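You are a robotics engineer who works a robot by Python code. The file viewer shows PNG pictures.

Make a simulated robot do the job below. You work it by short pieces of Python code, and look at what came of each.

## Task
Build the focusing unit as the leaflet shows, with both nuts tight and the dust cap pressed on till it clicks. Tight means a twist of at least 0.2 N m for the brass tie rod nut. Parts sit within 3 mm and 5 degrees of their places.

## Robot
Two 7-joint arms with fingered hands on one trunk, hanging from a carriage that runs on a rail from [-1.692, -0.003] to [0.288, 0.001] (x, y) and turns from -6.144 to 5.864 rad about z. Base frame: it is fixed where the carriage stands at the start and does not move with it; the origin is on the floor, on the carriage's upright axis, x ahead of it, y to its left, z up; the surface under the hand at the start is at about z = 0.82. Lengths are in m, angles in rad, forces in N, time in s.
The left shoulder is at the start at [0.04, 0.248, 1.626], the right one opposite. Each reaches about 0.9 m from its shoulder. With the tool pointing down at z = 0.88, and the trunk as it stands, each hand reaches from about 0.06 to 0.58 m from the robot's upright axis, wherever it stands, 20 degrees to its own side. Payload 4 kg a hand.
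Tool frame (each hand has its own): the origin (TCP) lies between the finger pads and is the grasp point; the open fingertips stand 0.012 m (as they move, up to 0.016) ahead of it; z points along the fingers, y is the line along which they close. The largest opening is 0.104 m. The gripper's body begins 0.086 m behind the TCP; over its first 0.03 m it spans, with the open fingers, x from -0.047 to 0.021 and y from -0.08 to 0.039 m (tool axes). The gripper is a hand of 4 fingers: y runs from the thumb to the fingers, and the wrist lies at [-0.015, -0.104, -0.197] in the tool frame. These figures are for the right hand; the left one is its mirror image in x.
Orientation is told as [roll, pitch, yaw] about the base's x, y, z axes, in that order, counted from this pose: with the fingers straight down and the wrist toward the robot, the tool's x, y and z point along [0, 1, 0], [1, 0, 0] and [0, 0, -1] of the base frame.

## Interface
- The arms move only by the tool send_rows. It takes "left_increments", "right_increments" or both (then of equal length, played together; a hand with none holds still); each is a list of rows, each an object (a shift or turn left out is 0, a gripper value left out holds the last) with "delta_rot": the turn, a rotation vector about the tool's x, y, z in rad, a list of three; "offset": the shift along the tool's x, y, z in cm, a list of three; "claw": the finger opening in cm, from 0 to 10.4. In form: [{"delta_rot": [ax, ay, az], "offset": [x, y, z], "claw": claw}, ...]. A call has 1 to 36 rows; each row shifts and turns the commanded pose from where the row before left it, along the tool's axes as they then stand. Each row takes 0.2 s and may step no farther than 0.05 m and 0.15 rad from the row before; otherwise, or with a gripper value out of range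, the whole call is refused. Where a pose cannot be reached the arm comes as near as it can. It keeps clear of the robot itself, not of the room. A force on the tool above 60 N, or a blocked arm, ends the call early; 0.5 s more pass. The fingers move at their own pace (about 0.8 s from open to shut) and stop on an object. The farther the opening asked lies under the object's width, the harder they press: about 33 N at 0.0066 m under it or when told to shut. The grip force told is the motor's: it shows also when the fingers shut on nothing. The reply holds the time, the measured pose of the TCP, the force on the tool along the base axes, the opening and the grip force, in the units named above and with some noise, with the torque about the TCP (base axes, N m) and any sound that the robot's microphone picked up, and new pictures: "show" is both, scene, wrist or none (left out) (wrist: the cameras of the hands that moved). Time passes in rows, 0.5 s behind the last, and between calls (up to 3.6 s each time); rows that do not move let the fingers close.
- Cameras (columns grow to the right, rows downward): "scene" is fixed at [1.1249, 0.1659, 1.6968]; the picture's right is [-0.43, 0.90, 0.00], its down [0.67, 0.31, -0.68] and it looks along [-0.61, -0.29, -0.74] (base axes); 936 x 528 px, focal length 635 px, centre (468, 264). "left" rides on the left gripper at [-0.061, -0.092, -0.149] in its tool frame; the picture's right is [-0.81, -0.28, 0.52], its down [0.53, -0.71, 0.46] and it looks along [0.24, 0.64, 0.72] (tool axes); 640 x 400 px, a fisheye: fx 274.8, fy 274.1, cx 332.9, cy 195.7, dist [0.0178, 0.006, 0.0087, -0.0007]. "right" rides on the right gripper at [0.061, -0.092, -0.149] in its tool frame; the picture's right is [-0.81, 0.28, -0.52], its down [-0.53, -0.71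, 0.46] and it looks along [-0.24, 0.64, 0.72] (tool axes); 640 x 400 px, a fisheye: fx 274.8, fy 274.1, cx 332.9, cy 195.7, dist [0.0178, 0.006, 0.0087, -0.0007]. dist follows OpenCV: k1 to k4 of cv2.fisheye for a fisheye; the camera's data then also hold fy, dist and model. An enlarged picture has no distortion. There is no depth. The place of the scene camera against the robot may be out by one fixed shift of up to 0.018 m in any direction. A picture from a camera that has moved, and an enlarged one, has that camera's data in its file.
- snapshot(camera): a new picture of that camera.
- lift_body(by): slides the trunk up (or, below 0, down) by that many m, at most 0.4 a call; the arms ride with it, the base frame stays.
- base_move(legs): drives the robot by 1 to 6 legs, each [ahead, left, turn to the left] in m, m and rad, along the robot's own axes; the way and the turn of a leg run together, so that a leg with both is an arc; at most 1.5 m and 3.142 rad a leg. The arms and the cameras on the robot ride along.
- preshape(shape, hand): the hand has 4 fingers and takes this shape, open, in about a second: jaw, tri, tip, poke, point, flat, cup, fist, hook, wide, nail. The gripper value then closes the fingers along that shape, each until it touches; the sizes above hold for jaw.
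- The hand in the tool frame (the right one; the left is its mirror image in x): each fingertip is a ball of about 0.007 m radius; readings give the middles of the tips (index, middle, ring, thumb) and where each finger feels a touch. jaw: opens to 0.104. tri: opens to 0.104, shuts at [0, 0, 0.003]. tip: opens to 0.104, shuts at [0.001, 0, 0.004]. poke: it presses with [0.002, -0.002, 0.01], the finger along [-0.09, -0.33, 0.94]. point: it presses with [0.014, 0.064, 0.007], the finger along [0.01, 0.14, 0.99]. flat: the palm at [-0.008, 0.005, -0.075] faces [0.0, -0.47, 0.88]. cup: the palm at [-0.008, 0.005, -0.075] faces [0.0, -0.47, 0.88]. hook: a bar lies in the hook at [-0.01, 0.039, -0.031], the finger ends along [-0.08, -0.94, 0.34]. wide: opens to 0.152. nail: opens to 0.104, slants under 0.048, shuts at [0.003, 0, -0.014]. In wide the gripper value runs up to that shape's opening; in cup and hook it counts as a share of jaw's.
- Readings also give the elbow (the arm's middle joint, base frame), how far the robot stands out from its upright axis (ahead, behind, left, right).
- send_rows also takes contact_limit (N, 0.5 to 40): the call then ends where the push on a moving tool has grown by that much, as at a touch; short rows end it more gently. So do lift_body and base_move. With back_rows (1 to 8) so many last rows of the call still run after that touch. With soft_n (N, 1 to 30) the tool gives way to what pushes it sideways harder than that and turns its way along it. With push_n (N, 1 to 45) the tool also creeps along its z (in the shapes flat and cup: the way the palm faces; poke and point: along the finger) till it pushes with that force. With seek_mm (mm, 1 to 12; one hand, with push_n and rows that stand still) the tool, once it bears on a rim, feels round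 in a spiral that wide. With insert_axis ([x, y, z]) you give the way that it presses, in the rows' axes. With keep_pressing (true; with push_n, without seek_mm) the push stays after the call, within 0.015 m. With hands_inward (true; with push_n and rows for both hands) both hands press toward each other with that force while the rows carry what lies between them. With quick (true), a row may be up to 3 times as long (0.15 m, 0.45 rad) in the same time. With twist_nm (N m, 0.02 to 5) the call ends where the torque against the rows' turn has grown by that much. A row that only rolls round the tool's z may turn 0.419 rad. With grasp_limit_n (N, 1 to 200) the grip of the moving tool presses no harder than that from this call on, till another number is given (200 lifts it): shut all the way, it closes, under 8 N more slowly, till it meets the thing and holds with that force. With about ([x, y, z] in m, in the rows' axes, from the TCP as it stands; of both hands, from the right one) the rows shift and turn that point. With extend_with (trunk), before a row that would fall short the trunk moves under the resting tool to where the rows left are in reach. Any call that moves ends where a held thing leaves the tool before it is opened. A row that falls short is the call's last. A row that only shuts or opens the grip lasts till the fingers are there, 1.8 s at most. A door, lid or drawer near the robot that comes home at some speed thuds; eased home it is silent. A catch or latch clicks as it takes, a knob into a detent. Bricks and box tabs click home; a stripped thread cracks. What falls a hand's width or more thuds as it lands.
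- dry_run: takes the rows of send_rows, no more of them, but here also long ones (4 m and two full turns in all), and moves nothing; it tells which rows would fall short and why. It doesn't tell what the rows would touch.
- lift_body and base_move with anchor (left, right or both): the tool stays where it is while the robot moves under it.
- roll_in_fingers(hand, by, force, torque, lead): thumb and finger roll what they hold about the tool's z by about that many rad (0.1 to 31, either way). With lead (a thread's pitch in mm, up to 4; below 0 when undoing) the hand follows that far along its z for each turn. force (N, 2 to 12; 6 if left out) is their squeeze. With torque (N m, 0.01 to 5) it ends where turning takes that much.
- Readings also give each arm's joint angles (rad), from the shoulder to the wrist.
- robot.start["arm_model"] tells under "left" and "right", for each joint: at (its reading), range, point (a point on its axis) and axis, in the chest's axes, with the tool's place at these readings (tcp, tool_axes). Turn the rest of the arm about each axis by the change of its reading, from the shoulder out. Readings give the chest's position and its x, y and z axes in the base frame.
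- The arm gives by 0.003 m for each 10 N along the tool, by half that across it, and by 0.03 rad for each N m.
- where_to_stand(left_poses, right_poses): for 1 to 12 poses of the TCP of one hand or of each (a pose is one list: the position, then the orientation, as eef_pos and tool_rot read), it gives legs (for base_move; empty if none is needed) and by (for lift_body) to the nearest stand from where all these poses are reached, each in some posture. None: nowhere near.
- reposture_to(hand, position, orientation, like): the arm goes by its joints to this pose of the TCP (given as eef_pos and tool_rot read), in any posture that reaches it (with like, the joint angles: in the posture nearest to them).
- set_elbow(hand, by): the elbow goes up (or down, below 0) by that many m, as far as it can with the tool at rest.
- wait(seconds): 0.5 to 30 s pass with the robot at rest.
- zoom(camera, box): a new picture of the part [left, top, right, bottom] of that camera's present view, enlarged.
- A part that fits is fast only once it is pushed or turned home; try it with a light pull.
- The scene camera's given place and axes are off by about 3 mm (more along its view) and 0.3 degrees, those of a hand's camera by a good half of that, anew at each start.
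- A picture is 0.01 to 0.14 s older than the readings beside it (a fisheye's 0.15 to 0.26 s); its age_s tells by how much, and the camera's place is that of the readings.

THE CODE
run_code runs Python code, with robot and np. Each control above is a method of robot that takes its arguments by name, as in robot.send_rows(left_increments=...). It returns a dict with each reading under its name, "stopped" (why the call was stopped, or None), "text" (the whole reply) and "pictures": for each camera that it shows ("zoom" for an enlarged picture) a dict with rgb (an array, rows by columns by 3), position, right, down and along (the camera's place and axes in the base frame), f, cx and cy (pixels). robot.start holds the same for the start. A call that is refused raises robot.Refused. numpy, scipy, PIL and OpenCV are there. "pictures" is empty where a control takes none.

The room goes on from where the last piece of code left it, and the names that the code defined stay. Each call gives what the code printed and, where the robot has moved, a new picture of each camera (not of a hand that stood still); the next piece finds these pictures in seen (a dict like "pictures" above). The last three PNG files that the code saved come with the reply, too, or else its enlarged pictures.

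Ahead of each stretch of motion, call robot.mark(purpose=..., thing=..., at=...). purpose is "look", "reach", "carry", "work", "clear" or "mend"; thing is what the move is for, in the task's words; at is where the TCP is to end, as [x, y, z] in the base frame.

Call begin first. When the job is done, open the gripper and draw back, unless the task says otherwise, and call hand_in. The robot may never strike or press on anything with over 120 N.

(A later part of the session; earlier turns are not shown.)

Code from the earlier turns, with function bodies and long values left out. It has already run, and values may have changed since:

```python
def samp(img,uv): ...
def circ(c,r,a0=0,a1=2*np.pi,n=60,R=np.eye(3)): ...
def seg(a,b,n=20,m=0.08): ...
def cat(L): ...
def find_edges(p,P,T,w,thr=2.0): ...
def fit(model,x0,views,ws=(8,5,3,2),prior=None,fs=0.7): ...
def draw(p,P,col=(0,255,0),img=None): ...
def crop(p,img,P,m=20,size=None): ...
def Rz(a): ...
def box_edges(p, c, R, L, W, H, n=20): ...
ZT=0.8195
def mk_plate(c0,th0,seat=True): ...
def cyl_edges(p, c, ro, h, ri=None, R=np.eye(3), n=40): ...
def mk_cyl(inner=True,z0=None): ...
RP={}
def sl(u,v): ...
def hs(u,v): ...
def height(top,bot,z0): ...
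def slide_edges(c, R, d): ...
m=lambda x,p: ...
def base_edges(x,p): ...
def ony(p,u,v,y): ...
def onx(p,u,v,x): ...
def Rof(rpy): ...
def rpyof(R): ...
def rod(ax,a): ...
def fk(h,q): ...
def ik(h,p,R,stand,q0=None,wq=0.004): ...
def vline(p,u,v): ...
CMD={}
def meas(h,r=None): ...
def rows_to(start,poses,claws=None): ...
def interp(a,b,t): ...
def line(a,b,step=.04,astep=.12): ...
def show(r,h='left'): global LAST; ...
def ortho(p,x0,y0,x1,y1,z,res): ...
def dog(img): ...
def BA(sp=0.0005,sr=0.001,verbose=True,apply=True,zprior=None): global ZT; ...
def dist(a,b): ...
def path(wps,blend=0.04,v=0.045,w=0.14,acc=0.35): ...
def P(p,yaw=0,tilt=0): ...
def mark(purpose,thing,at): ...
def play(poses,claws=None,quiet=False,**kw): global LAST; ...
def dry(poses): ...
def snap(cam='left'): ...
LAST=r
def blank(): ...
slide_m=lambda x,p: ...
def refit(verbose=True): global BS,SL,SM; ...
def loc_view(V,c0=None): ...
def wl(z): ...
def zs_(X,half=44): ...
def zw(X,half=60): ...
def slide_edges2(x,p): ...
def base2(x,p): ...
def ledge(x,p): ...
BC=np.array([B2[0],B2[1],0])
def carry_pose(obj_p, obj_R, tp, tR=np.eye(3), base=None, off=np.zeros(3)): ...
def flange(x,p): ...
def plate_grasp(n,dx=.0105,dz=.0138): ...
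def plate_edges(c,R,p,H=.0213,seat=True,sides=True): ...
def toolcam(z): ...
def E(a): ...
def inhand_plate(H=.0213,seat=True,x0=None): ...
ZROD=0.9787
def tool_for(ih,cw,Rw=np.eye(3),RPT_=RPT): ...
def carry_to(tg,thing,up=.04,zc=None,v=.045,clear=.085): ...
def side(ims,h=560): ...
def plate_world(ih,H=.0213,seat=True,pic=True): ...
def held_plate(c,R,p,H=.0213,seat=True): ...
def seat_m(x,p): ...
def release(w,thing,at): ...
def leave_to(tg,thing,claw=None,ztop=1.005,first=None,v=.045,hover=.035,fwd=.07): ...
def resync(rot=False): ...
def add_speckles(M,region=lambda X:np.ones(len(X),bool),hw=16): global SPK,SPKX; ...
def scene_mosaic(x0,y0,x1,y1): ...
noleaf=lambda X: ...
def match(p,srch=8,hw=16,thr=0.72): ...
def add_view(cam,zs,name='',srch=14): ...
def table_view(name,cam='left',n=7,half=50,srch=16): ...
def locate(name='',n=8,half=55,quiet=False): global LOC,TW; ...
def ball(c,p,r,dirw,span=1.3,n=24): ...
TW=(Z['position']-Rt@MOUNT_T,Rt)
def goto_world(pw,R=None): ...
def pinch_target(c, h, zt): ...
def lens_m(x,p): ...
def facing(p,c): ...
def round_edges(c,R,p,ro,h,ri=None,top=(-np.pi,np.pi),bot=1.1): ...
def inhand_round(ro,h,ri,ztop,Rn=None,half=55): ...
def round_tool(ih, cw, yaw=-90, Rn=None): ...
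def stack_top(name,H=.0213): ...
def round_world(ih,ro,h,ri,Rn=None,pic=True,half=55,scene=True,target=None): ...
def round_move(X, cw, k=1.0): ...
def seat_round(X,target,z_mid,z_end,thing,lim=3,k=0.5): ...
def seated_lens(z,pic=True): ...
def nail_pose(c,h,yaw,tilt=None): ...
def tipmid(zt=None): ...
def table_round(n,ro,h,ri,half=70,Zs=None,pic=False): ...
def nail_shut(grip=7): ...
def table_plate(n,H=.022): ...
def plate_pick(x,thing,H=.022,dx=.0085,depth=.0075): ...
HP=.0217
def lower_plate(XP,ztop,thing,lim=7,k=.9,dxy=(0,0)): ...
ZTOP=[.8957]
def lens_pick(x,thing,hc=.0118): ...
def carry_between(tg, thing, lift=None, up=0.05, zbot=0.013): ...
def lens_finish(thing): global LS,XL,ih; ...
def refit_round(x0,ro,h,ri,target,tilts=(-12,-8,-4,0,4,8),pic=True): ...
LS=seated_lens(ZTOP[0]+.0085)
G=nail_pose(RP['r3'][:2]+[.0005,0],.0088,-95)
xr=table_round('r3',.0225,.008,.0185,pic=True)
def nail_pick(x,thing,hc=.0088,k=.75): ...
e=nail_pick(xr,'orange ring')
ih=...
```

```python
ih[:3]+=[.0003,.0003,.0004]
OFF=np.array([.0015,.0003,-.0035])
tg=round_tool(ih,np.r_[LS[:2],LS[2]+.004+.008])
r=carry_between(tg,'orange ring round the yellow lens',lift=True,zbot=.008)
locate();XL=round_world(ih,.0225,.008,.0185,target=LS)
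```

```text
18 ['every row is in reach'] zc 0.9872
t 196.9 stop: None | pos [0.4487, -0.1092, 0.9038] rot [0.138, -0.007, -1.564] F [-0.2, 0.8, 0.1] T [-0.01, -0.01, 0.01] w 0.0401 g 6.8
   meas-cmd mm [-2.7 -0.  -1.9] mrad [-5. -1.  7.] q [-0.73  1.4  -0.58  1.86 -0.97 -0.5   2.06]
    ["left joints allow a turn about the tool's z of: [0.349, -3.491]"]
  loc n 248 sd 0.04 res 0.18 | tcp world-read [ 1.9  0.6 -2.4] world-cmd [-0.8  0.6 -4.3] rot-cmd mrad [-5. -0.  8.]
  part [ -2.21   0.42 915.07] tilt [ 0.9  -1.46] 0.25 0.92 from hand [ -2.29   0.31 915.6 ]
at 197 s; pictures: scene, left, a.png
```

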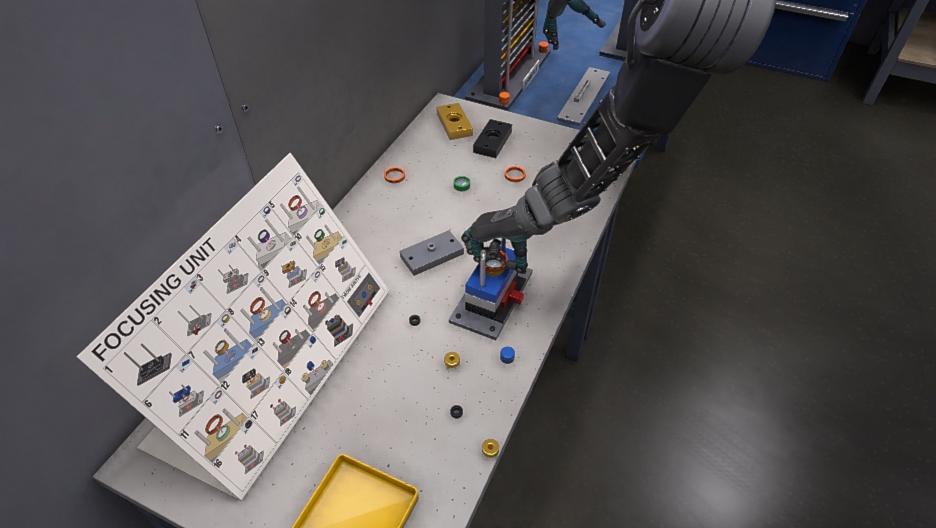

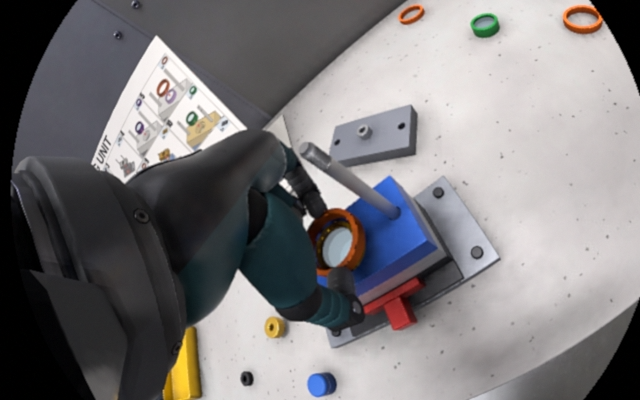

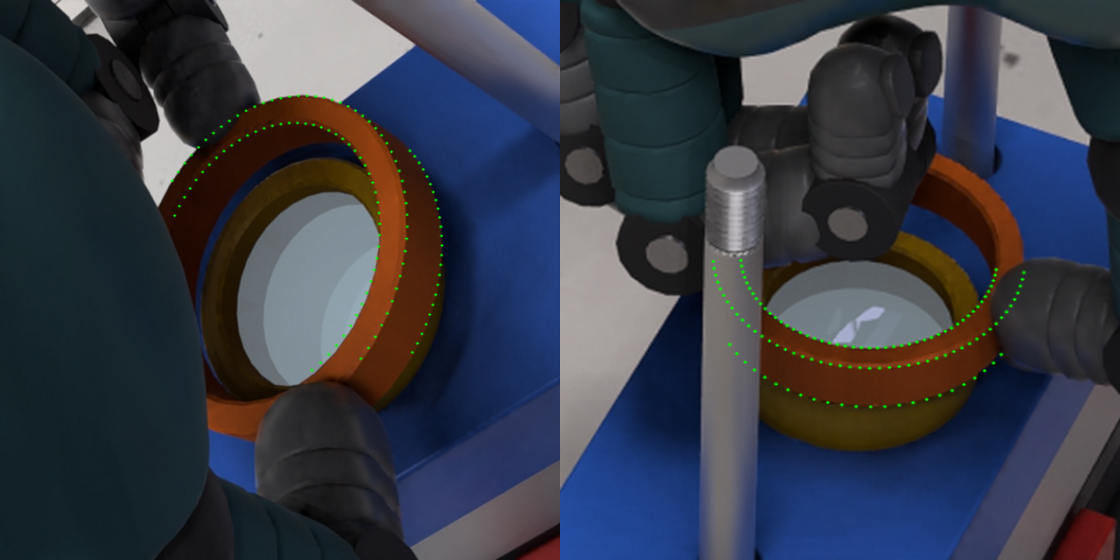

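```python
def centre_round(X,target,z,dims,thing,g=.75,Rn=None,**kw):
    global ih
    ih=np.r_[TW[1].T@(X[:3]-TW[0]),ih[3:]]
    t=X[:2]+g*(target[:2]-X[:2]);a=round_move(X,np.r_[t,z],.5)
    mark('carry',thing,a[0]);play([a,a,a]);locate();return round_world(ih,*dims,target=target,Rn=Rn,**kw)
def ring_finish(thing):
    global XL,ih
    if np.linalg.norm(XL[:2]-LS[:2])>.001: XL=centre_round(XL,LS,LS[2]+.008+.0018,(.0225,.008,.0185),thing)
    if np.linalg.norm(XL[:2]-LS[:2])>.0012: print('still off');return
    ih=np.r_[TW[1].T@(XL[:3]-TW[0]),ih[3:]]
    t=XL[:2]+.7*(LS[:2]-XL[:2])
    seat_round(XL,t,min(XL[2],LS[2]+.008+.0015),ZTOP[0]+.008-.0015,thing,k=.3)
    locate();XL=round_world(ih,.0225,.008,.0185,target=LS)
    if XL[2]<ZTOP[0]+.0095 and np.abs(XL[3:5]).max()<.04: release(4.8,thing,CMD['left'][0]+[0,0,.08])
    else: print('NOT RELEASED')
ring_finish('orange ring round the yellow lens')
```

```text
t 197.6 stop: None | pos [0.4515, -0.1091, 0.9021] rot [0.128, -0.007, -1.565] F [0.0, -0.1, 0.2] T [0.0, 0.0, -0.01] w 0.0401 g 6.9
   meas-cmd mm [-1.4  0.5 -2.7] mrad [ 3. -4.  6.] q [-0.74  1.4  -0.58  1.85 -1.   -0.48  2.09]
    ["left joints allow a turn about the tool's z of: [0.349, -3.491]"]
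  loc n 264 sd 0.03 res 0.2 | tcp world-read [ 1.3 -0.3 -1.1] world-cmd [-0.1  0.2 -3.8] rot-cmd mrad [-2. -5.  8.]
  part [ -0.     0.11 914.87] tilt [-0.22  0.21] 0.19 0.99 from hand [  0.07  -0.31 914.65]
t 200.0 stop: stopped in row 9 (left hand): the force on the tool changed by as much as was asked; the commanded pose now lies on the row's line, as far along as the tool got | pos [0.4511, -0.1074, 0.8905] rot [0.128, -0.007, -1.565] F [-0.7, 0.4, 1.2] T [-0.01, 0.01, -0.02] w 0.0404 g 6.9
   meas-cmd mm [-1.8  2.3 -1.6] mrad [ 1. -3.  6.] q [-0.71  1.35 -0.58  1.81 -1.01 -0.46  2.07]
    ["left joints allow a turn about the tool's z of: [0.349, -5.585]", "stopped in row 9 (left hand): the force on the tool changed by as much as was asked; the commanded pose now lies on the row's line, as far along as the tool got"]
  loc n 248 sd 0.04 res 0.17 | tcp world-read [ 2.  -2.3 -0.3] world-cmd [ 0.2 -0.  -1.3] rot-cmd mrad [-3. -4.  8.]
  part [  0.14  -0.31 904.28] tilt [-0.02 -0.21] 0.22 0.93 from hand [  0.29  -0.18 904.12]
t 201.1 stop: None | pos [0.4513, -0.1097, 0.8923] rot [0.128, -0.007, -1.565] F [0.8, -1.1, 2.9] T [0.07, 0.02, 0.0] w 0.0481 g 0.1
   meas-cmd mm [-1.6 -0.   0.8] mrad [ 1. -3.  6.] q [-0.71  1.35 -0.58  1.82 -1.01 -0.46  2.07]
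    ["left joints allow a turn about the tool's z of: [0.349, -5.585]"]
at 201 s; pictures: scene, left, a.png
```

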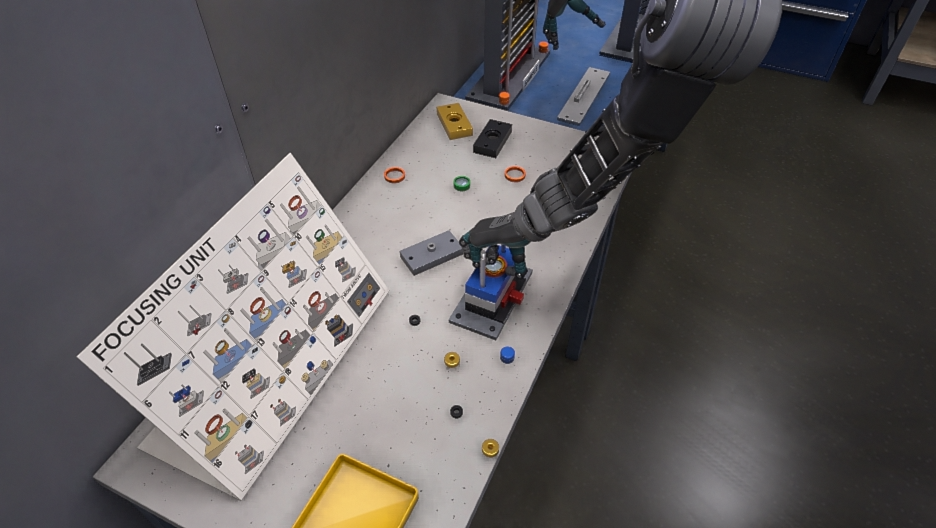

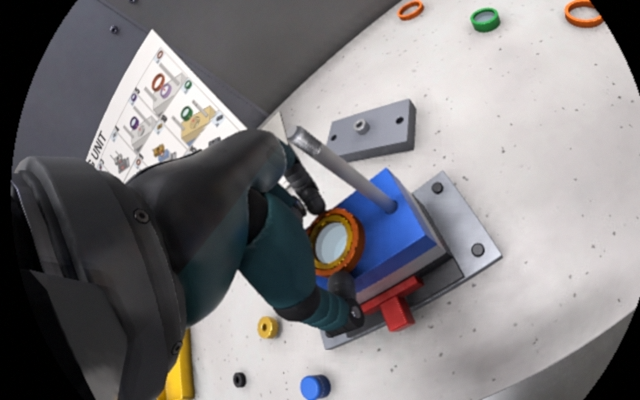

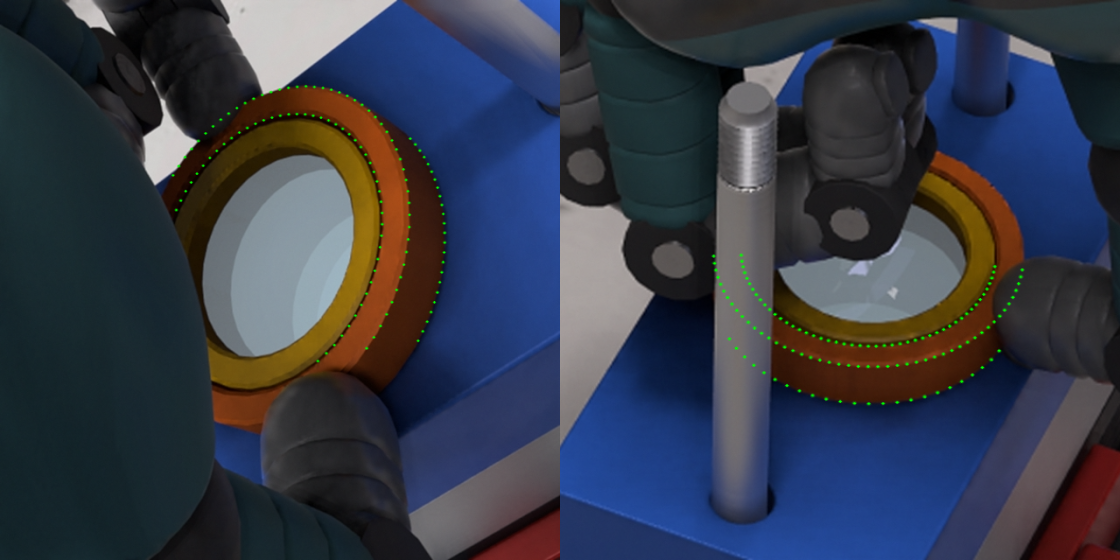

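```python
_loc2=locate
def locate(*a,**k):
    _loc2(*a,**k)
    if np.linalg.norm(TW[0]-CMD['left'][0])<.012: CMD['left']=(TW[0].copy(),CMD['left'][1])
    else: print('  !! big offset, not synced')
OFF=np.zeros(3)
locate()
G=plate_grasp('yellow',dx=.0080,dz=.0143)
r=leave_to(G,'yellow lens plate',hover=.04,ztop=.98)
r=robot.preshape(shape='jaw',hand='left');show(r)
locate();xb=table_plate('yellow')
side([zs_(BC+[0,0,.9],30)['rgb']],400)
```

```text
loc n 254 sd 0.03 res 0.17 | tcp world-read [ 1.9 -0.5 -1.7] world-cmd [ 0.2 -0.5 -0.9] rot-cmd mrad [-2. -4.  9.]
19 ['every row is in reach']
t 205.1 stop: None | pos [0.0016, -0.4081, 0.8714] rot [0.003, -0.007, -0.811] F [-0.6, 1.1, -0.2] T [-0.05, 0.0, 0.03] w 0.0478 g 0.1
   meas-cmd mm [ 2.  -1.6 -0.8] mrad [-3. -7.  7.] q [ 0.26 -0.09 -1.1   1.1  -0.48 -1.37  1.73]
    ["left joints allow a turn about the tool's z of: [1.745, 0.0]"]
t 206.0 stop: None | pos [0.0012, -0.4077, 0.8718] rot [0.004, -0.006, -0.812] F [0.1, -0.1, -0.5] T [-0.03, 0.0, 0.03] w 0.0936 g 0.1
  loc n 17 sd 0.27 res 0.15 | tcp world-read [ 0.6 -0.2 -1.4] world-cmd [ 2.2 -1.4 -1.9] rot-cmd mrad [-1. -6.  6.]
  table plate [ 0.58  0.3  21.79] 0.05 0.21 0.97
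at 206 s; pictures: scene, left, a.png
```

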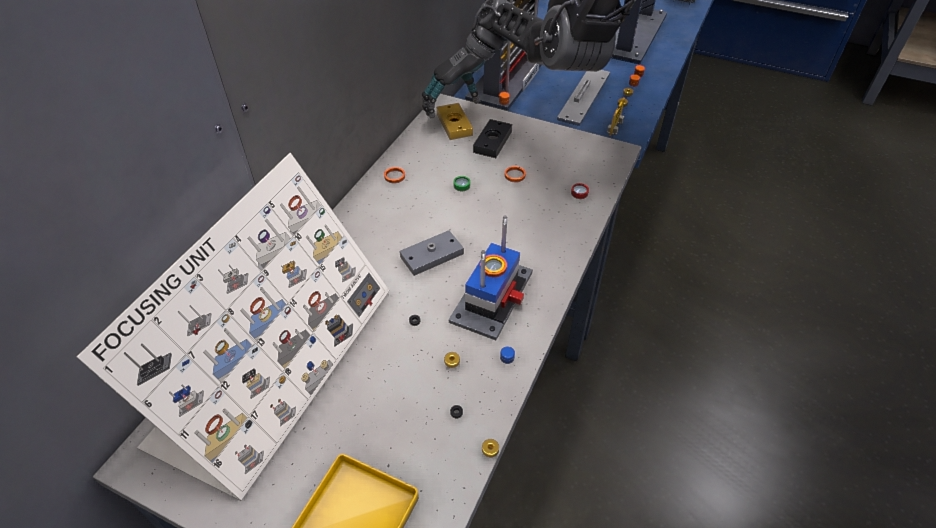

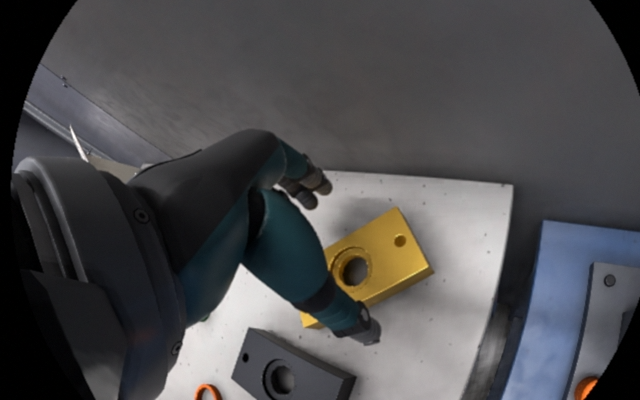

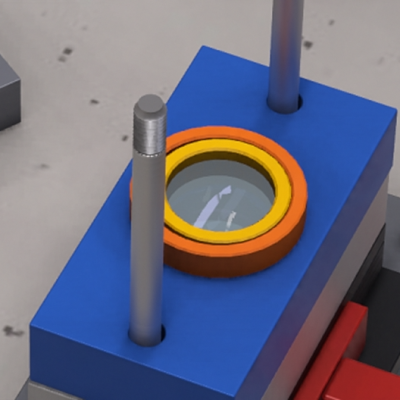

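```python
def locate(*a,**k):
    _loc2(*a,**k)
    if np.linalg.norm(TW[0]-CMD['left'][0])<.012:
        U_,_,V_=np.linalg.svd(TW[1]);CMD['left']=(TW[0].copy(),U_@V_)
    else: print('  !! big offset, not synced')
def plate_pick(x,thing,dx=.0085,depth=.0075):
    c=CMD['left'];G=P(x[:3]-Rz(x[3])@[dx,0,0]-[0,0,depth],np.degrees(x[3])-90+.6)
    mark('reach',thing,G[0]);ps=path([c,G],v=.015);print(dry(ps))
    play(ps,claws=[7.0]*len(ps));r=play([G],claws=[0],grasp_limit_n=30);print(r['left_fingertips'])
locate()
plate_pick(xb,'yellow lens plate')
ih,im=inhand_plate(H=HP,x0=[.008,0,-.0075,0,0,0])
tg=tool_for(ih,BC+[0,0,ZROD+.007+HP])
r=carry_to(tg,'yellow lens plate',up=.06,zc=tg[0][2]+.012)
locate();XP=plate_world(ih,H=HP)
```

```text
loc n 17 sd 0.28 res 0.14 | tcp world-read [ 0.6 -0.2 -1.4] world-cmd [-0. -0. -0.] rot-cmd mrad [-1. -6.  6.]
['every row is in reach']
t 207.6 stop: None | pos [-0.0024, -0.406, 0.8331] rot [0.001, 0.001, -0.806] F [1.1, 0.4, -0.2] T [0.01, -0.02, 0.0] w 0.0723 g 0.1
   meas-cmd mm [-2.3  0.5  0.9] mrad [ 1. -0.  1.] q [ 0.36 -0.12 -1.26  0.91 -0.34 -1.29  1.89]
    ["left joints allow a turn about the tool's z of: [1.92, 0.0]"]
t 208.9 stop: None | pos [-0.002, -0.4062, 0.833] rot [0.001, 0.001, -0.806] F [-0.3, -0.8, 0.3] T [0.02, -0.05, -0.02] w 0.0539 g 25.7
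   meas-cmd mm [-1.9  0.3  0.8] mrad [ 1. -0.  1.] q [ 0.36 -0.12 -1.26  0.91 -0.34 -1.29  1.89]
    ["left joints allow a turn about the tool's z of: [1.92, 0.0]"]
[[-0.0068, 0.0316, 0.0041], [0.0104, 0.0337, 0.0036], [0.0271, 0.0326, 0.0001], [-0.0005, -0.0369, 0.002]]
in hand mm [ 8.62 -0.92 -7.46] deg [0.44 0.34 0.01] 0.12 0.95
17 ['every row is in reach']
t 212.8 stop: None | pos [0.4406, -0.1112, 1.0023] rot [0.004, -0.003, -1.57] F [-0.2, 0.5, -2.5] T [0.01, -0.03, -0.02] w 0.0417 g 30.2
   meas-cmd mm [-0.8  0.2  2.4] mrad [5. 2. 1.] q [ 0.23  1.78 -1.55  2.13 -1.09 -0.44  2.39]
    ["left joints allow a turn about the tool's z of: [0.175, -2.094]"]
  loc n 319 sd 0.05 res 0.3 | tcp world-read [ 0.4  0.  -1.9] world-cmd [-0.5  0.2  0.5] rot-cmd mrad [0. 4. 3.]
 wrist only [  -0.51   -0.03 1007.07] [-0.5   0.97  0.73] 0.1 0.96
 both       [  -0.69   -0.35 1007.1 ] [-0.62  0.66  0.51] 0.28 0.92 tcp world-cmd [0. 0. 0.]
at 213 s; pictures: scene, left, a.png
```

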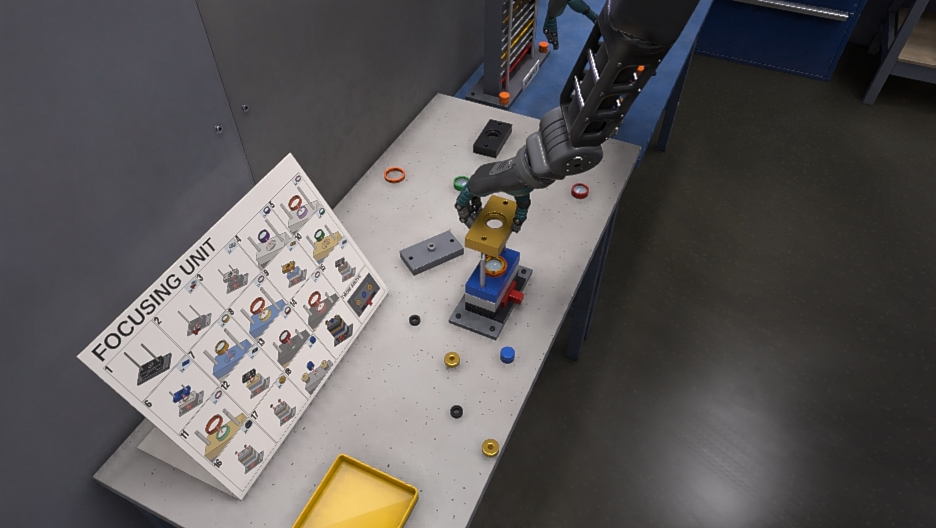

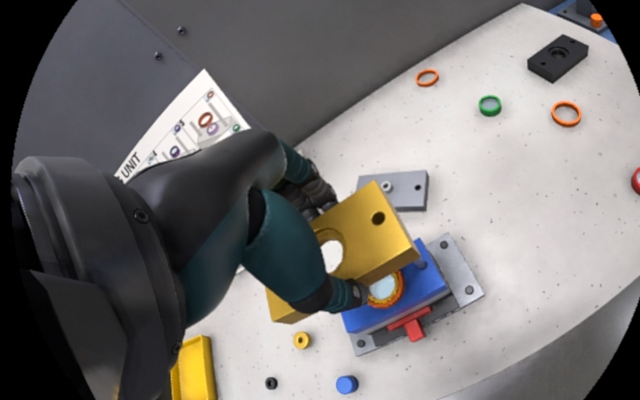

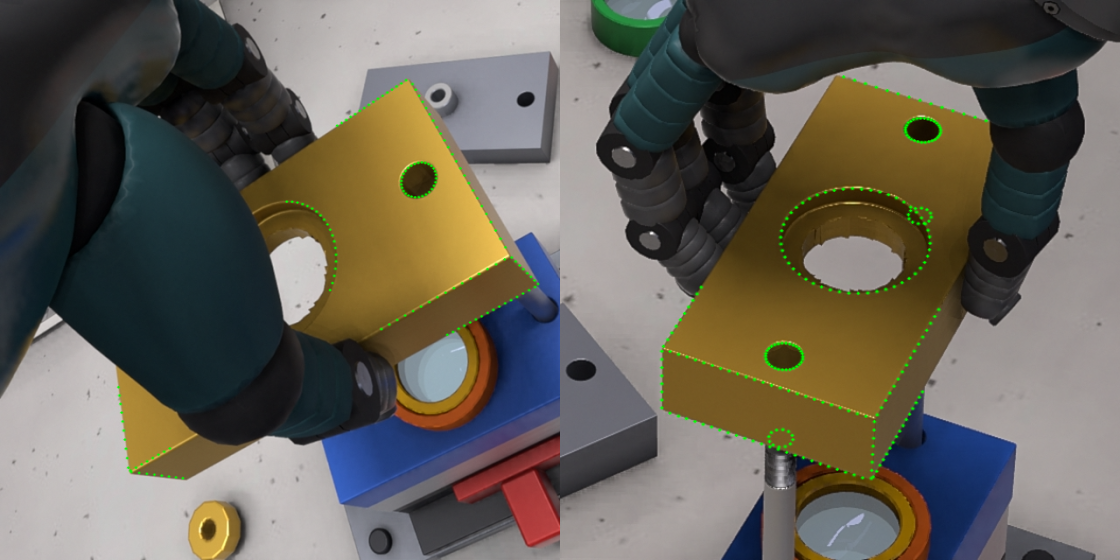

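```python
r=lower_plate(XP,ZTOP[0]+.022,'yellow lens plate down the rods',k=.8)
locate();XP=plate_world(ih,H=HP)
if abs(XP[2]-(ZTOP[0]+.022))<.0012:
    ZTOP=[ZTOP[0]+.022]
    release(7.0,'yellow lens plate',np.r_[CMD['left'][0][:2],1.01])
    G=nail_pose(RP['green'][:2]+[.0005,0],.0115,-90)
    r=leave_to(G,'green lens',hover=.042,ztop=.995)
    r=robot.preshape(shape='nail',hand='left');show(r)
    locate();ST=stack_top('yellow',H=HP)
    xl=table_round('green',.0179,.013,.014,pic=True)
```

```text
19 ['every row is in reach'] [ 0.4416 -0.1108  0.9089]
t 217.4 stop: stopped in row 19 (left hand): the force on the tool changed by as much as was asked; the commanded pose now lies on the row's line, as far along as the tool got | pos [0.4383, -0.1116, 0.9129] rot [0.015, -0.002, -1.581] F [-0.2, -0.3, -1.9] T [0.02, 0.03, -0.01] w 0.0393 g 30.1
   meas-cmd mm [-3.3 -0.8  4. ] mrad [-3. -4. -6.] q [ 0.19  1.51 -1.56  1.86 -1.15 -0.48  2.42]
    ["left joints allow a turn about the tool's z of: [0.349, -3.316]", "stopped in row 19 (left hand): the force on the tool changed by as much as was asked; the commanded pose now lies on the row's line, as far along as the tool got"]
  loc n 259 sd 0.04 res 0.2 | tcp world-read [ 2.5 -0.4 -2.4] world-cmd [-0.7 -1.2 -3.9] rot-cmd mrad [-3. -3. -2.]
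 wrist only [  0.24  -0.01 917.52] [0.3  0.21 0.55] 0.16 0.92
 both       [  0.02   0.07 917.64] [ 0.18 -0.01  0.63] 0.33 0.89 tcp world-cmd [0. 0. 0.]
t 218.6 stop: None | pos [0.44, -0.1113, 0.9106] rot [0.015, -0.002, -1.579] F [0.6, 0.4, -0.8] T [0.03, -0.01, 0.01] w 0.0723 g 0.1
   meas-cmd mm [-0.8  0.7  0.1] mrad [ 0. -1. -1.] q [ 0.19  1.5  -1.56  1.86 -1.15 -0.48  2.42]
    ["left joints allow a turn about the tool's z of: [0.349, -3.316]"]
14 ['every row is in reach']
t 221.6 stop: None | pos [0.1985, -0.2891, 0.8586] rot [0.138, 0.005, -1.573] F [0.9, -0.1, 0.0] T [-0.01, 0.0, 0.01] w 0.0722 g 0.1
   meas-cmd mm [-1.9  1.2  0.9] mrad [ 5.  2. -2.] q [ 0.26  0.76 -1.38  1.74 -0.32 -0.94  1.35]
    ["left joints allow a turn about the tool's z of: [1.222, -2.793]"]
t 222.5 stop: None | pos [0.1984, -0.2889, 0.859] rot [0.138, 0.005, -1.571] F [0.5, 0.2, 0.4] T [-0.03, -0.01, -0.02] w 0.0972 g 0.0
  loc n 77 sd 0.06 res 0.27 | tcp world-read [ 2.3 -0.8 -2.1] world-cmd [ 0.3  0.7 -0.8] rot-cmd mrad [3. 2. 0.]
yellow top [ -0.36   0.04 917.21] 0.57 0.22 0.94
  table part green [0.54 0.22 0.43] h 12.99 0.14 0.98
at 223 s; pictures: scene, left, a.png
```

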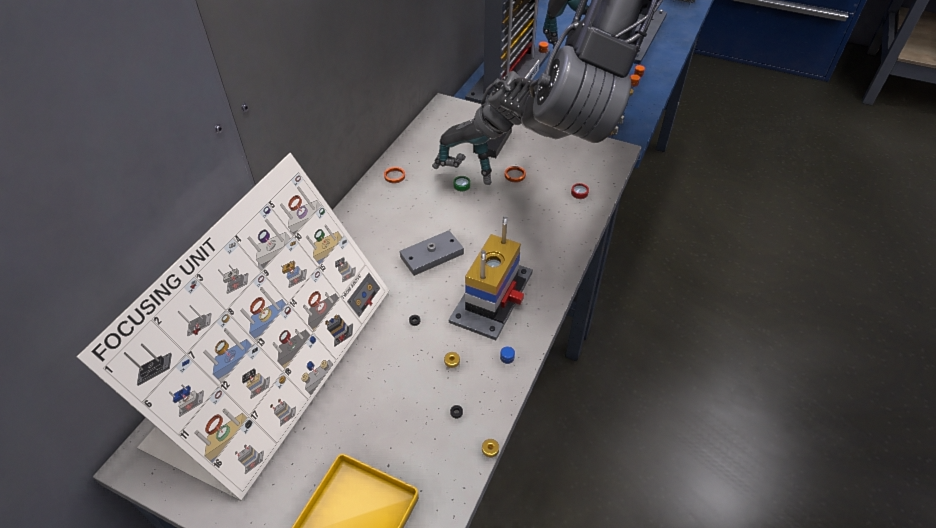

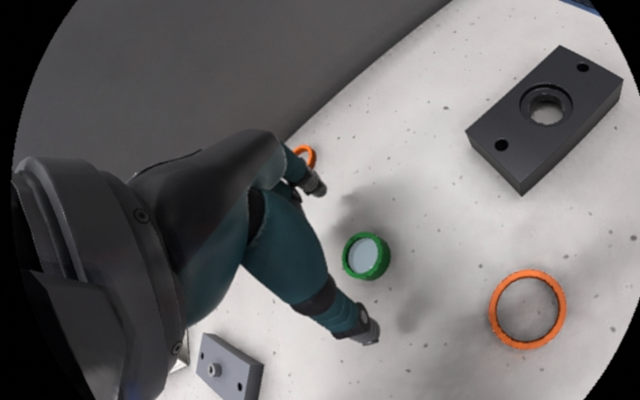

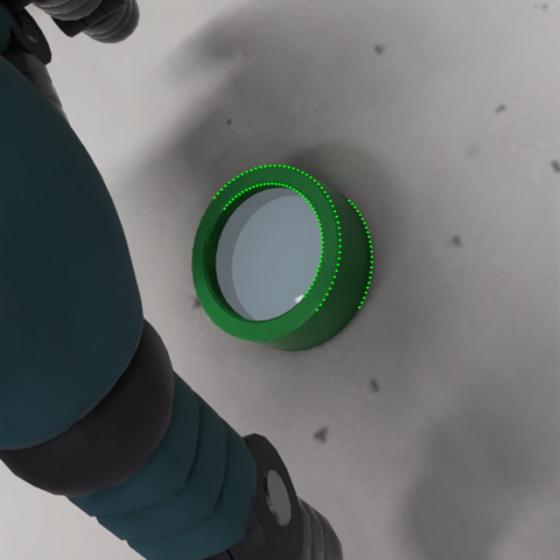

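```python
ST=np.r_[ST[0]+(ZTOP[0]-ST[2])*.85,ST[1]+(ZTOP[0]-ST[2])*.35,ZTOP[0],ST[3]];print(ST-np.r_[BC,0])
lens_pick(xl,'green lens')
ih,im=inhand_round(.0179,.013,.014,-.016)
ih[:3]+=[.0004,.0006,.001]
tg=round_tool(ih,np.r_[ST[:2],ZTOP[0]+.013+.0045])
r=carry_between(tg,'green lens into the yellow plate')
locate();XL=round_world(ih,.0179,.013,.014,target=ST)
```

```text
[0.0001 0.0002 0.9177 0.0099]
t 224.3 stop: None | pos [0.1983, -0.2899, 0.8172] rot [0.138, 0.005, -1.571] F [-1.2, -0.3, -0.2] T [0.0, 0.03, 0.01] w 0.0442 g 0.1
   meas-cmd mm [-2.1  0.2  1.2] mrad [ 2. -0. -0.] q [ 0.25  0.68 -1.4   1.58 -0.38 -0.86  1.41]
    ["left joints allow a turn about the tool's z of: [1.396, -2.793]"]
  loc n 54 sd 0.08 res 0.13 | tcp world-read [ 1.7  0.2 -1.3] world-cmd [-0.3  0.4 -0.1] rot-cmd mrad [ 0. -1.  0.]
  off mm [ 0.4 -0.4 -0.1]
t 225.8 stop: None | pos [0.1985, -0.2898, 0.8173] rot [0.138, 0.005, -1.573] F [-0.7, 1.2, 1.1] T [-0.03, 0.0, 0.04] w 0.0313 g 9.7
   meas-cmd mm [-1.9  0.3  1.3] mrad [ 2. -0. -2.] q [ 0.25  0.68 -1.4   1.58 -0.38 -0.86  1.41]
    ["left joints allow a turn about the tool's z of: [1.396, -2.793]"]
[[-0.0029, 0.0219, -0.0147], [0.0095, -0.0034, -0.0513], [0.0253, -0.0071, -0.0594], [-0.002, -0.0242, -0.0149]]
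in hand mm [ -0.86  -0.3  -16.22] deg [0.2  0.75] 0.16 1.0
18 ['every row is in reach'] zc 0.9915
t 229.6 stop: None | pos [0.4511, -0.1099, 0.9214] rot [0.148, 0.0, -1.571] F [-0.7, 0.5, 0.3] T [-0.02, -0.01, 0.0] w 0.0298 g 10.6
   meas-cmd mm [-1.7  0.1  1.2] mrad [ 4.  5. -0.] q [ 0.07  1.52 -1.45  1.92 -0.95 -0.59  2.14]
    ["left joints allow a turn about the tool's z of: [0.524, -3.142]"]
  loc n 279 sd 0.04 res 0.22 | tcp world-read [ 0.9 -1.  -2. ] world-cmd [-0.8 -0.9 -0.8] rot-cmd mrad [1. 5. 0.]
  part [ -1.21  -0.5  934.79] tilt [-0.37  0.79] 0.22 0.94 from hand [ -0.74  -0.93 934.38]
at 230 s; pictures: scene, left, a.png
```

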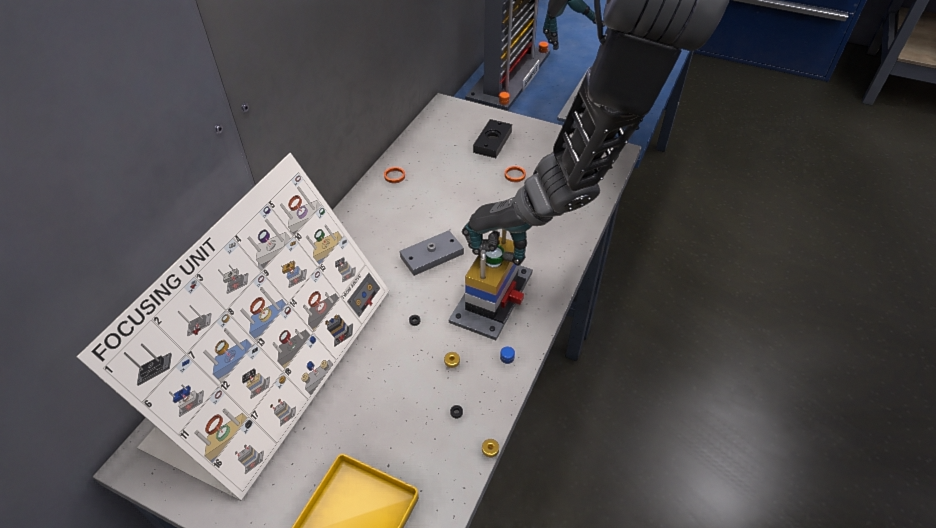

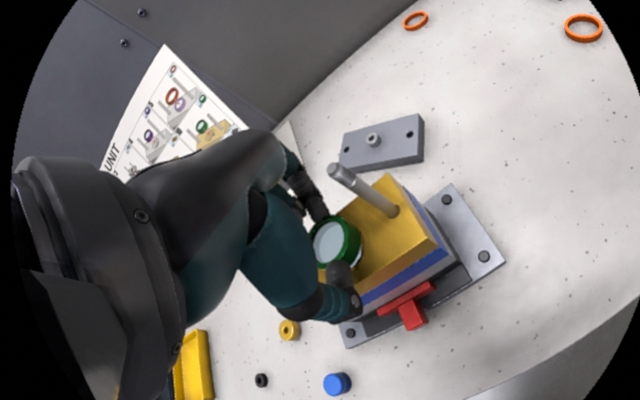

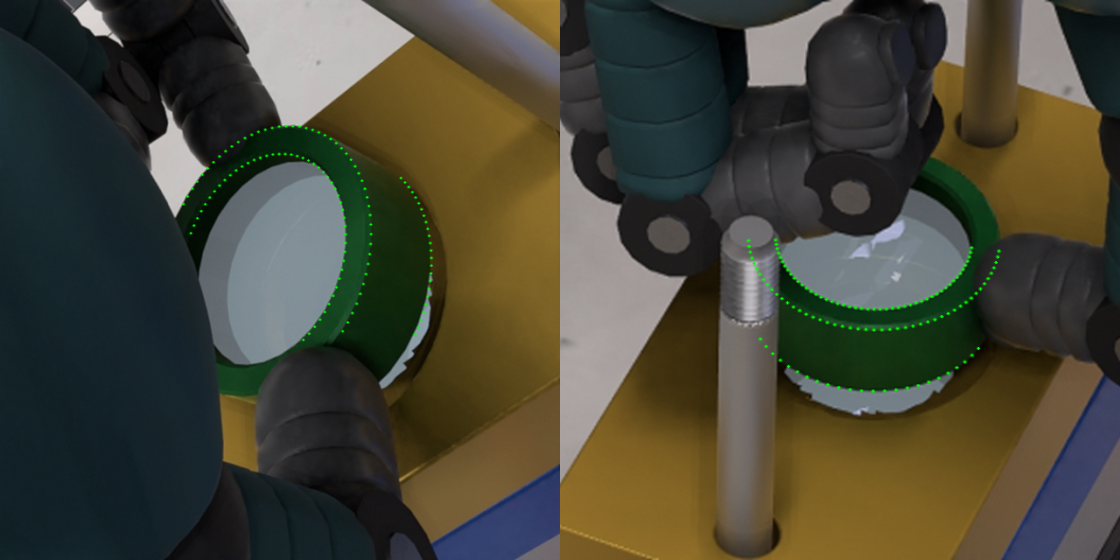

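```python
def lens_finish(thing):
    global ih,XL,LS
    if np.linalg.norm(XL[:2]-ST[:2])>.0008: XL=centre_round(XL,ST,ZTOP[0]+.013+.0018,(.0179,.013,.014),thing)
    if np.linalg.norm(XL[:2]-ST[:2])>.0012: print('still off');return
    ih=np.r_[TW[1].T@(XL[:3]-TW[0]),ih[3:]]
    t=XL[:2]+.7*(ST[:2]-XL[:2])
    seat_round(XL,t,min(XL[2],ZTOP[0]+.013+.0015),ZTOP[0]+.008,thing,k=.3)
    locate();XL=round_world(ih,.0179,.013,.014,target=ST)
    if XL[2]<ZTOP[0]+.0122 and np.linalg.norm(XL[:2]-ST[:2])<.001:
        release(4.5,thing,CMD['left'][0]+[0,0,.1]);locate();LS=seated_lens(ZTOP[0]+.0085)
    else: print('NOT RELEASED')
lens_finish('green lens into the yellow plate')
```

```text
t 230.3 stop: None | pos [0.4514, -0.11, 0.9194] rot [0.161, -0.004, -1.572] F [-0.5, -0.2, -0.6] T [-0.01, 0.02, -0.02] w 0.0298 g 9.8
   meas-cmd mm [-1.6  0.5  2.3] mrad [-4. -6. -2.] q [ 0.07  1.51 -1.45  1.92 -0.95 -0.61  2.13]
    ["left joints allow a turn about the tool's z of: [0.524, -3.316]"]
  loc n 286 sd 0.04 res 0.16 | tcp world-read [ 1.7 -0.3 -1.7] world-cmd [0.1 0.1 0.6] rot-cmd mrad [-7. -6. -1.]
  part [ -0.55  -0.03 932.42] tilt [-1.02 -0.14] 0.14 0.99 from hand [ -0.3    0.11 933.04]
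t 232.3 stop: stopped in row 7 (left hand): the force on the tool changed by as much as was asked; the commanded pose now lies on the row's line, as far along as the tool got | pos [0.4526, -0.1099, 0.9132] rot [0.156, 0.005, -1.574] F [-0.9, -0.1, 0.3] T [0.01, 0.01, -0.01] w 0.0304 g 10.2
   meas-cmd mm [-0.9  0.3  2.2] mrad [ 7.  4. -3.] q [ 0.07  1.5  -1.45  1.9  -0.94 -0.59  2.13]
    ["left joints allow a turn about the tool's z of: [0.524, -3.316]", "stopped in row 7 (left hand): the force on the tool changed by as much as was asked; the commanded pose now lies on the row's line, as far along as the tool got"]
  loc n 274 sd 0.04 res 0.2 | tcp world-read [ 1.6 -0.6 -1. ] world-cmd [ 0.7 -0.2 -2. ] rot-cmd mrad [2. 3. 0.]
  part [  0.36   0.1  927.2 ] tilt [-1.18  0.2 ] 0.15 0.99 from hand [  0.57  -0.29 926.96]
t 233.7 stop: None | pos [0.4517, -0.1103, 0.9132] rot [0.156, 0.003, -1.574] F [0.0, -2.1, -0.5] T [-0.03, 0.04, 0.02] w 0.0446 g 0.1
   meas-cmd mm [-2.5  0.2  1. ] mrad [ 2.  0. -3.] q [ 0.07  1.5  -1.45  1.9  -0.94 -0.59  2.13]
    ["left joints allow a turn about the tool's z of: [0.524, -3.316]"]
  loc n 227 sd 0.04 res 0.2 | tcp world-read [ 2.7 -1.4 -1. ] world-cmd [ 0.2 -1.2 -0. ] rot-cmd mrad [-1. -1.  0.]
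  seated [0.43 0.26 0.34] tilt [ 1.86 -1.7 ] 0.28 0.91
at 234 s; pictures: scene, left, a.png
```

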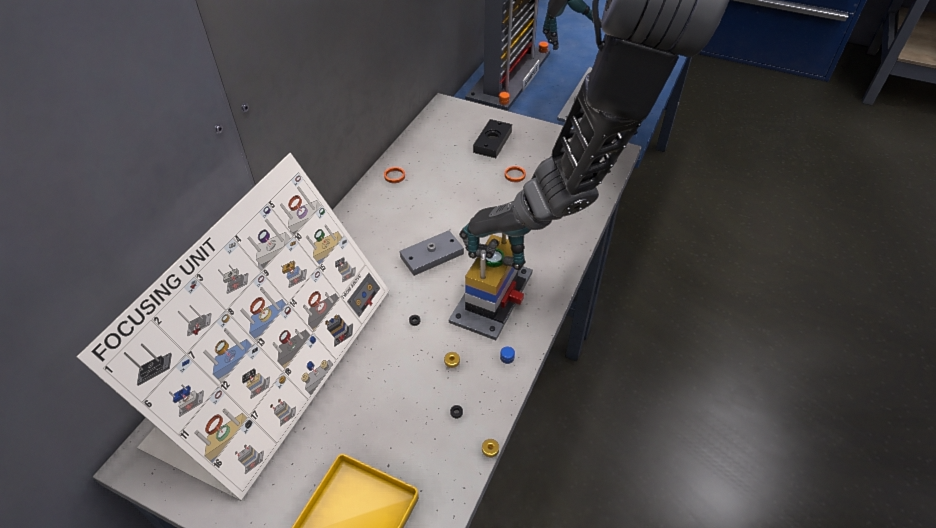

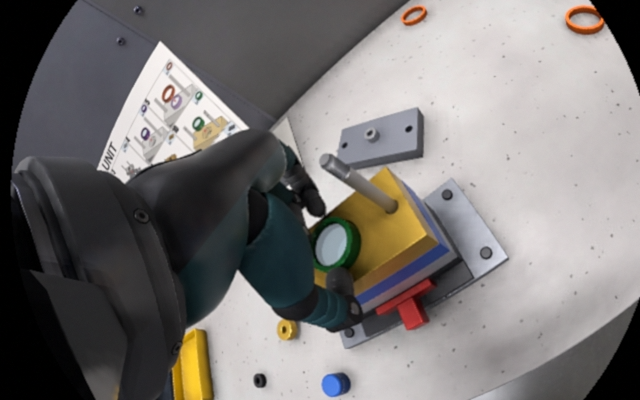

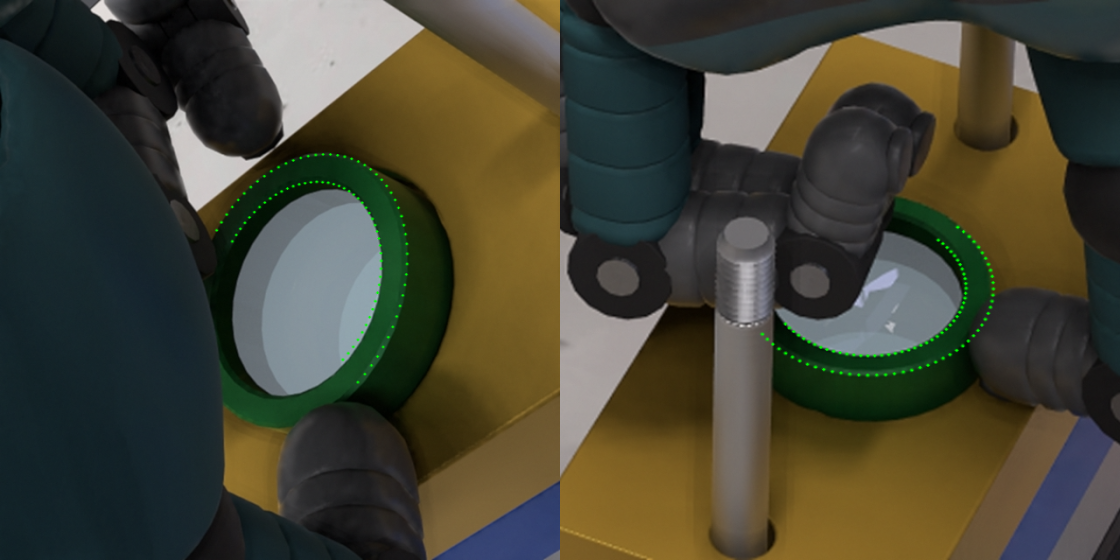

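```python
print(LAST['left_fingertips'])
G=nail_pose(RP['r2'][:2]+[.0005,0],.0088,-92)
c=CMD['left'];mark('clear','green lens',c[0]+[0,0,.08])
play([(c[0]+[0,.0008,.002],c[1]),(c[0]+[0,.001,.008],c[1])],claws=[4.8,4.8],quiet=True)
r=leave_to(G,'orange ring',hover=.016,ztop=.98)
locate();xr=table_round('r2',.0225,.008,.0185);print((tipmid()-np.r_[xr[:2],ZT])*1000)
def scene_lens(z):
    Zs=zs_(np.r_[ST[:2],z],24)
    def m(x,p):
        R=E([x[2],x[3],0]);c=np.r_[x[:2],z];a=facing(p,c)
        return cat([circ(c,.0179,a-.8,a+4.2,70,R),circ(c,.014,a-1,a+4.4,70,R)])
    x,e,f=fit(m,[*ST[:2],0,0],[Zs],ws=(6,4,3,2),prior=[.002]*2+[.05]*2)
    print('  scene lens',((x[:2]-ST[:2])*1000).round(2),np.degrees(x[2:]).round(2),round(e,2),round(f,2));side([draw(Zs,m(x,Zs)[0])],500);return np.r_[x[:2],z,x[2:]]
LS=scene_lens(ZTOP[0]+.0086)
```

```text
[[-0.0009, 0.0281, -0.0146], [0.0086, -0.0042, -0.0486], [0.0245, -0.0073, -0.0575], [-0.0016, -0.0287, -0.0146]]
    ["left joints allow a turn about the tool's z of: [0.524, -3.142]"]
14 ['every row is in reach']
t 237.7 stop: None | pos [0.1186, -0.1999, 0.8301] rot [0.141, 0.006, -1.603] F [-0.3, 0.4, 0.1] T [0.04, 0.02, 0.01] w 0.0482 g 0.1
   meas-cmd mm [-2.7  1.6  1.1] mrad [ 6. -2.  3.] q [ 0.09  0.64 -1.46  1.71 -0.57 -1.05  1.46]
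    ["left joints allow a turn about the tool's z of: [1.571, -2.443]"]
  loc n 29 sd 0.19 res 0.35 | tcp world-read [1.5 0.6 0.6] world-cmd [-1.2  2.2  1.7] rot-cmd mrad [ 3. -2.  5.]
  table part r2 [0.54 0.22 0.38] h 7.93 0.11 0.99
[-1.1891  1.9052 26.1588]
  scene lens [-0.15 -0.34] [ 0.06 -0.07] 0.23 1.0
at 238 s; pictures: scene, left, a.png
```

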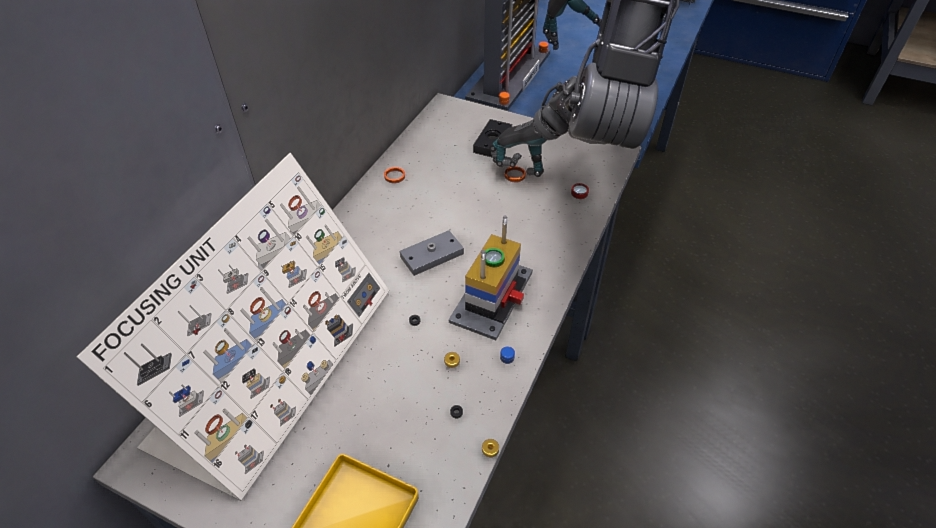

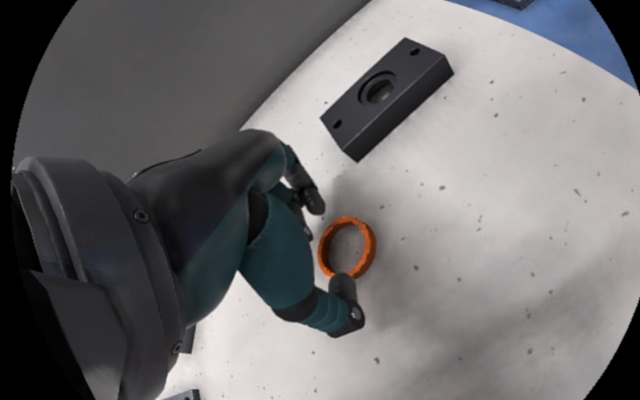

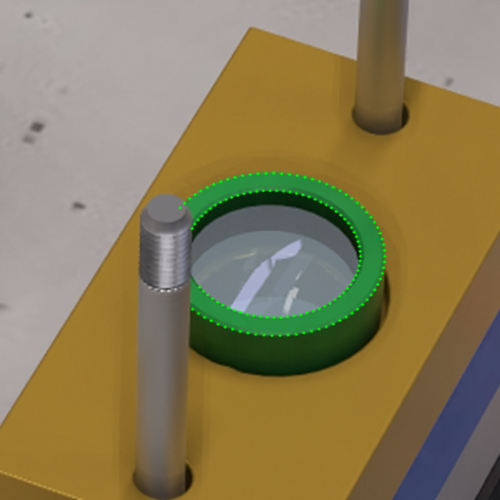

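```python
e=nail_pick(xr,'orange ring')
if np.abs(e[:2]).max()<1.6 and e[2]<10:
    nail_shut();ih,im=inhand_round(.0225,.008,.0185,-.0138)
    if LAST['left_width']>.037 and np.abs(ih[3:]).max()<.05:
        ih[:3]+=[.0003,.0003,.0004]
        tg=round_tool(ih,np.r_[LS[:2],LS[2]+.0045+.008])
        r=carry_between(tg,'orange ring round the green lens',lift=True,zbot=.008)
        locate();XL=round_world(ih,.0225,.008,.0185,target=LS)
```

```text
t 240.0 stop: stopped in row 9 (left hand): the force on the tool changed by as much as was asked; the commanded pose now lies on the row's line, as far along as the tool got | pos [0.1201, -0.2006, 0.8136] rot [0.139, 0.004, -1.603] F [0.3, 1.0, 1.8] T [0.0, 0.02, 0.0] w 0.0474 g 0.1
   meas-cmd mm [-0.9  0.2  2.3] mrad [ 1.  3. -2.] q [ 0.09  0.61 -1.45  1.65 -0.59 -1.01  1.48]
    ["left joints allow a turn about the tool's z of: [1.571, -2.443]", "stopped in row 9 (left hand): the force on the tool changed by as much as was asked; the commanded pose now lies on the row's line, as far along as the tool got"]
  loc n 48 sd 0.06 res 0.26 | tcp world-read [ 1.1 -0.7 -1. ] world-cmd [ 0.2 -0.5 -2.5] rot-cmd mrad [-1.  2. -0.]
  tips off [-0.1 -0.1  8.3]
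t 241.5 stop: None | pos [0.1191, -0.2011, 0.8139] rot [0.139, 0.001, -1.602] F [0.9, 0.0, 2.8] T [-0.06, 0.01, 0.01] w 0.0399 g 7.1
   meas-cmd mm [-2.1  0.2  1.3] mrad [-1.  1. -1.] q [ 0.09  0.61 -1.45  1.64 -0.59 -1.01  1.48]
    ["left joints allow a turn about the tool's z of: [1.571, -2.443]"]
[[-0.0014, 0.0271, -0.014], [0.0084, -0.0036, -0.0543], [0.0249, -0.0073, -0.0634], [-0.0007, -0.0287, -0.0158]]
in hand mm [ -1.12   0.34 -14.51] deg [ 0.21 -0.2 ] 0.17 1.0
21 ['every row is in reach'] zc 0.9876
t 245.8 stop: None | pos [0.4495, -0.1111, 0.9257] rot [0.14, -0.004, -1.57] F [-0.3, -0.2, -0.9] T [0.02, -0.05, 0.02] w 0.0395 g 7.6
   meas-cmd mm [-3.1 -1.1  0.8] mrad [-0. -4.  1.] q [ 0.01  1.53 -1.39  1.93 -0.95 -0.58  2.15]
    ["left joints allow a turn about the tool's z of: [0.349, -3.142]"]
  loc n 216 sd 0.04 res 0.16 | tcp world-read [ 2.9  0.1 -2.1] world-cmd [-0.2 -1.  -1.3] rot-cmd mrad [-1. -4.  2.]
  part [ -1.18  -0.8  936.88] tilt [-0.07  0.56] 0.19 0.99 from hand [ -0.28  -1.03 937.46]
at 246 s; pictures: scene, left, a.png
```

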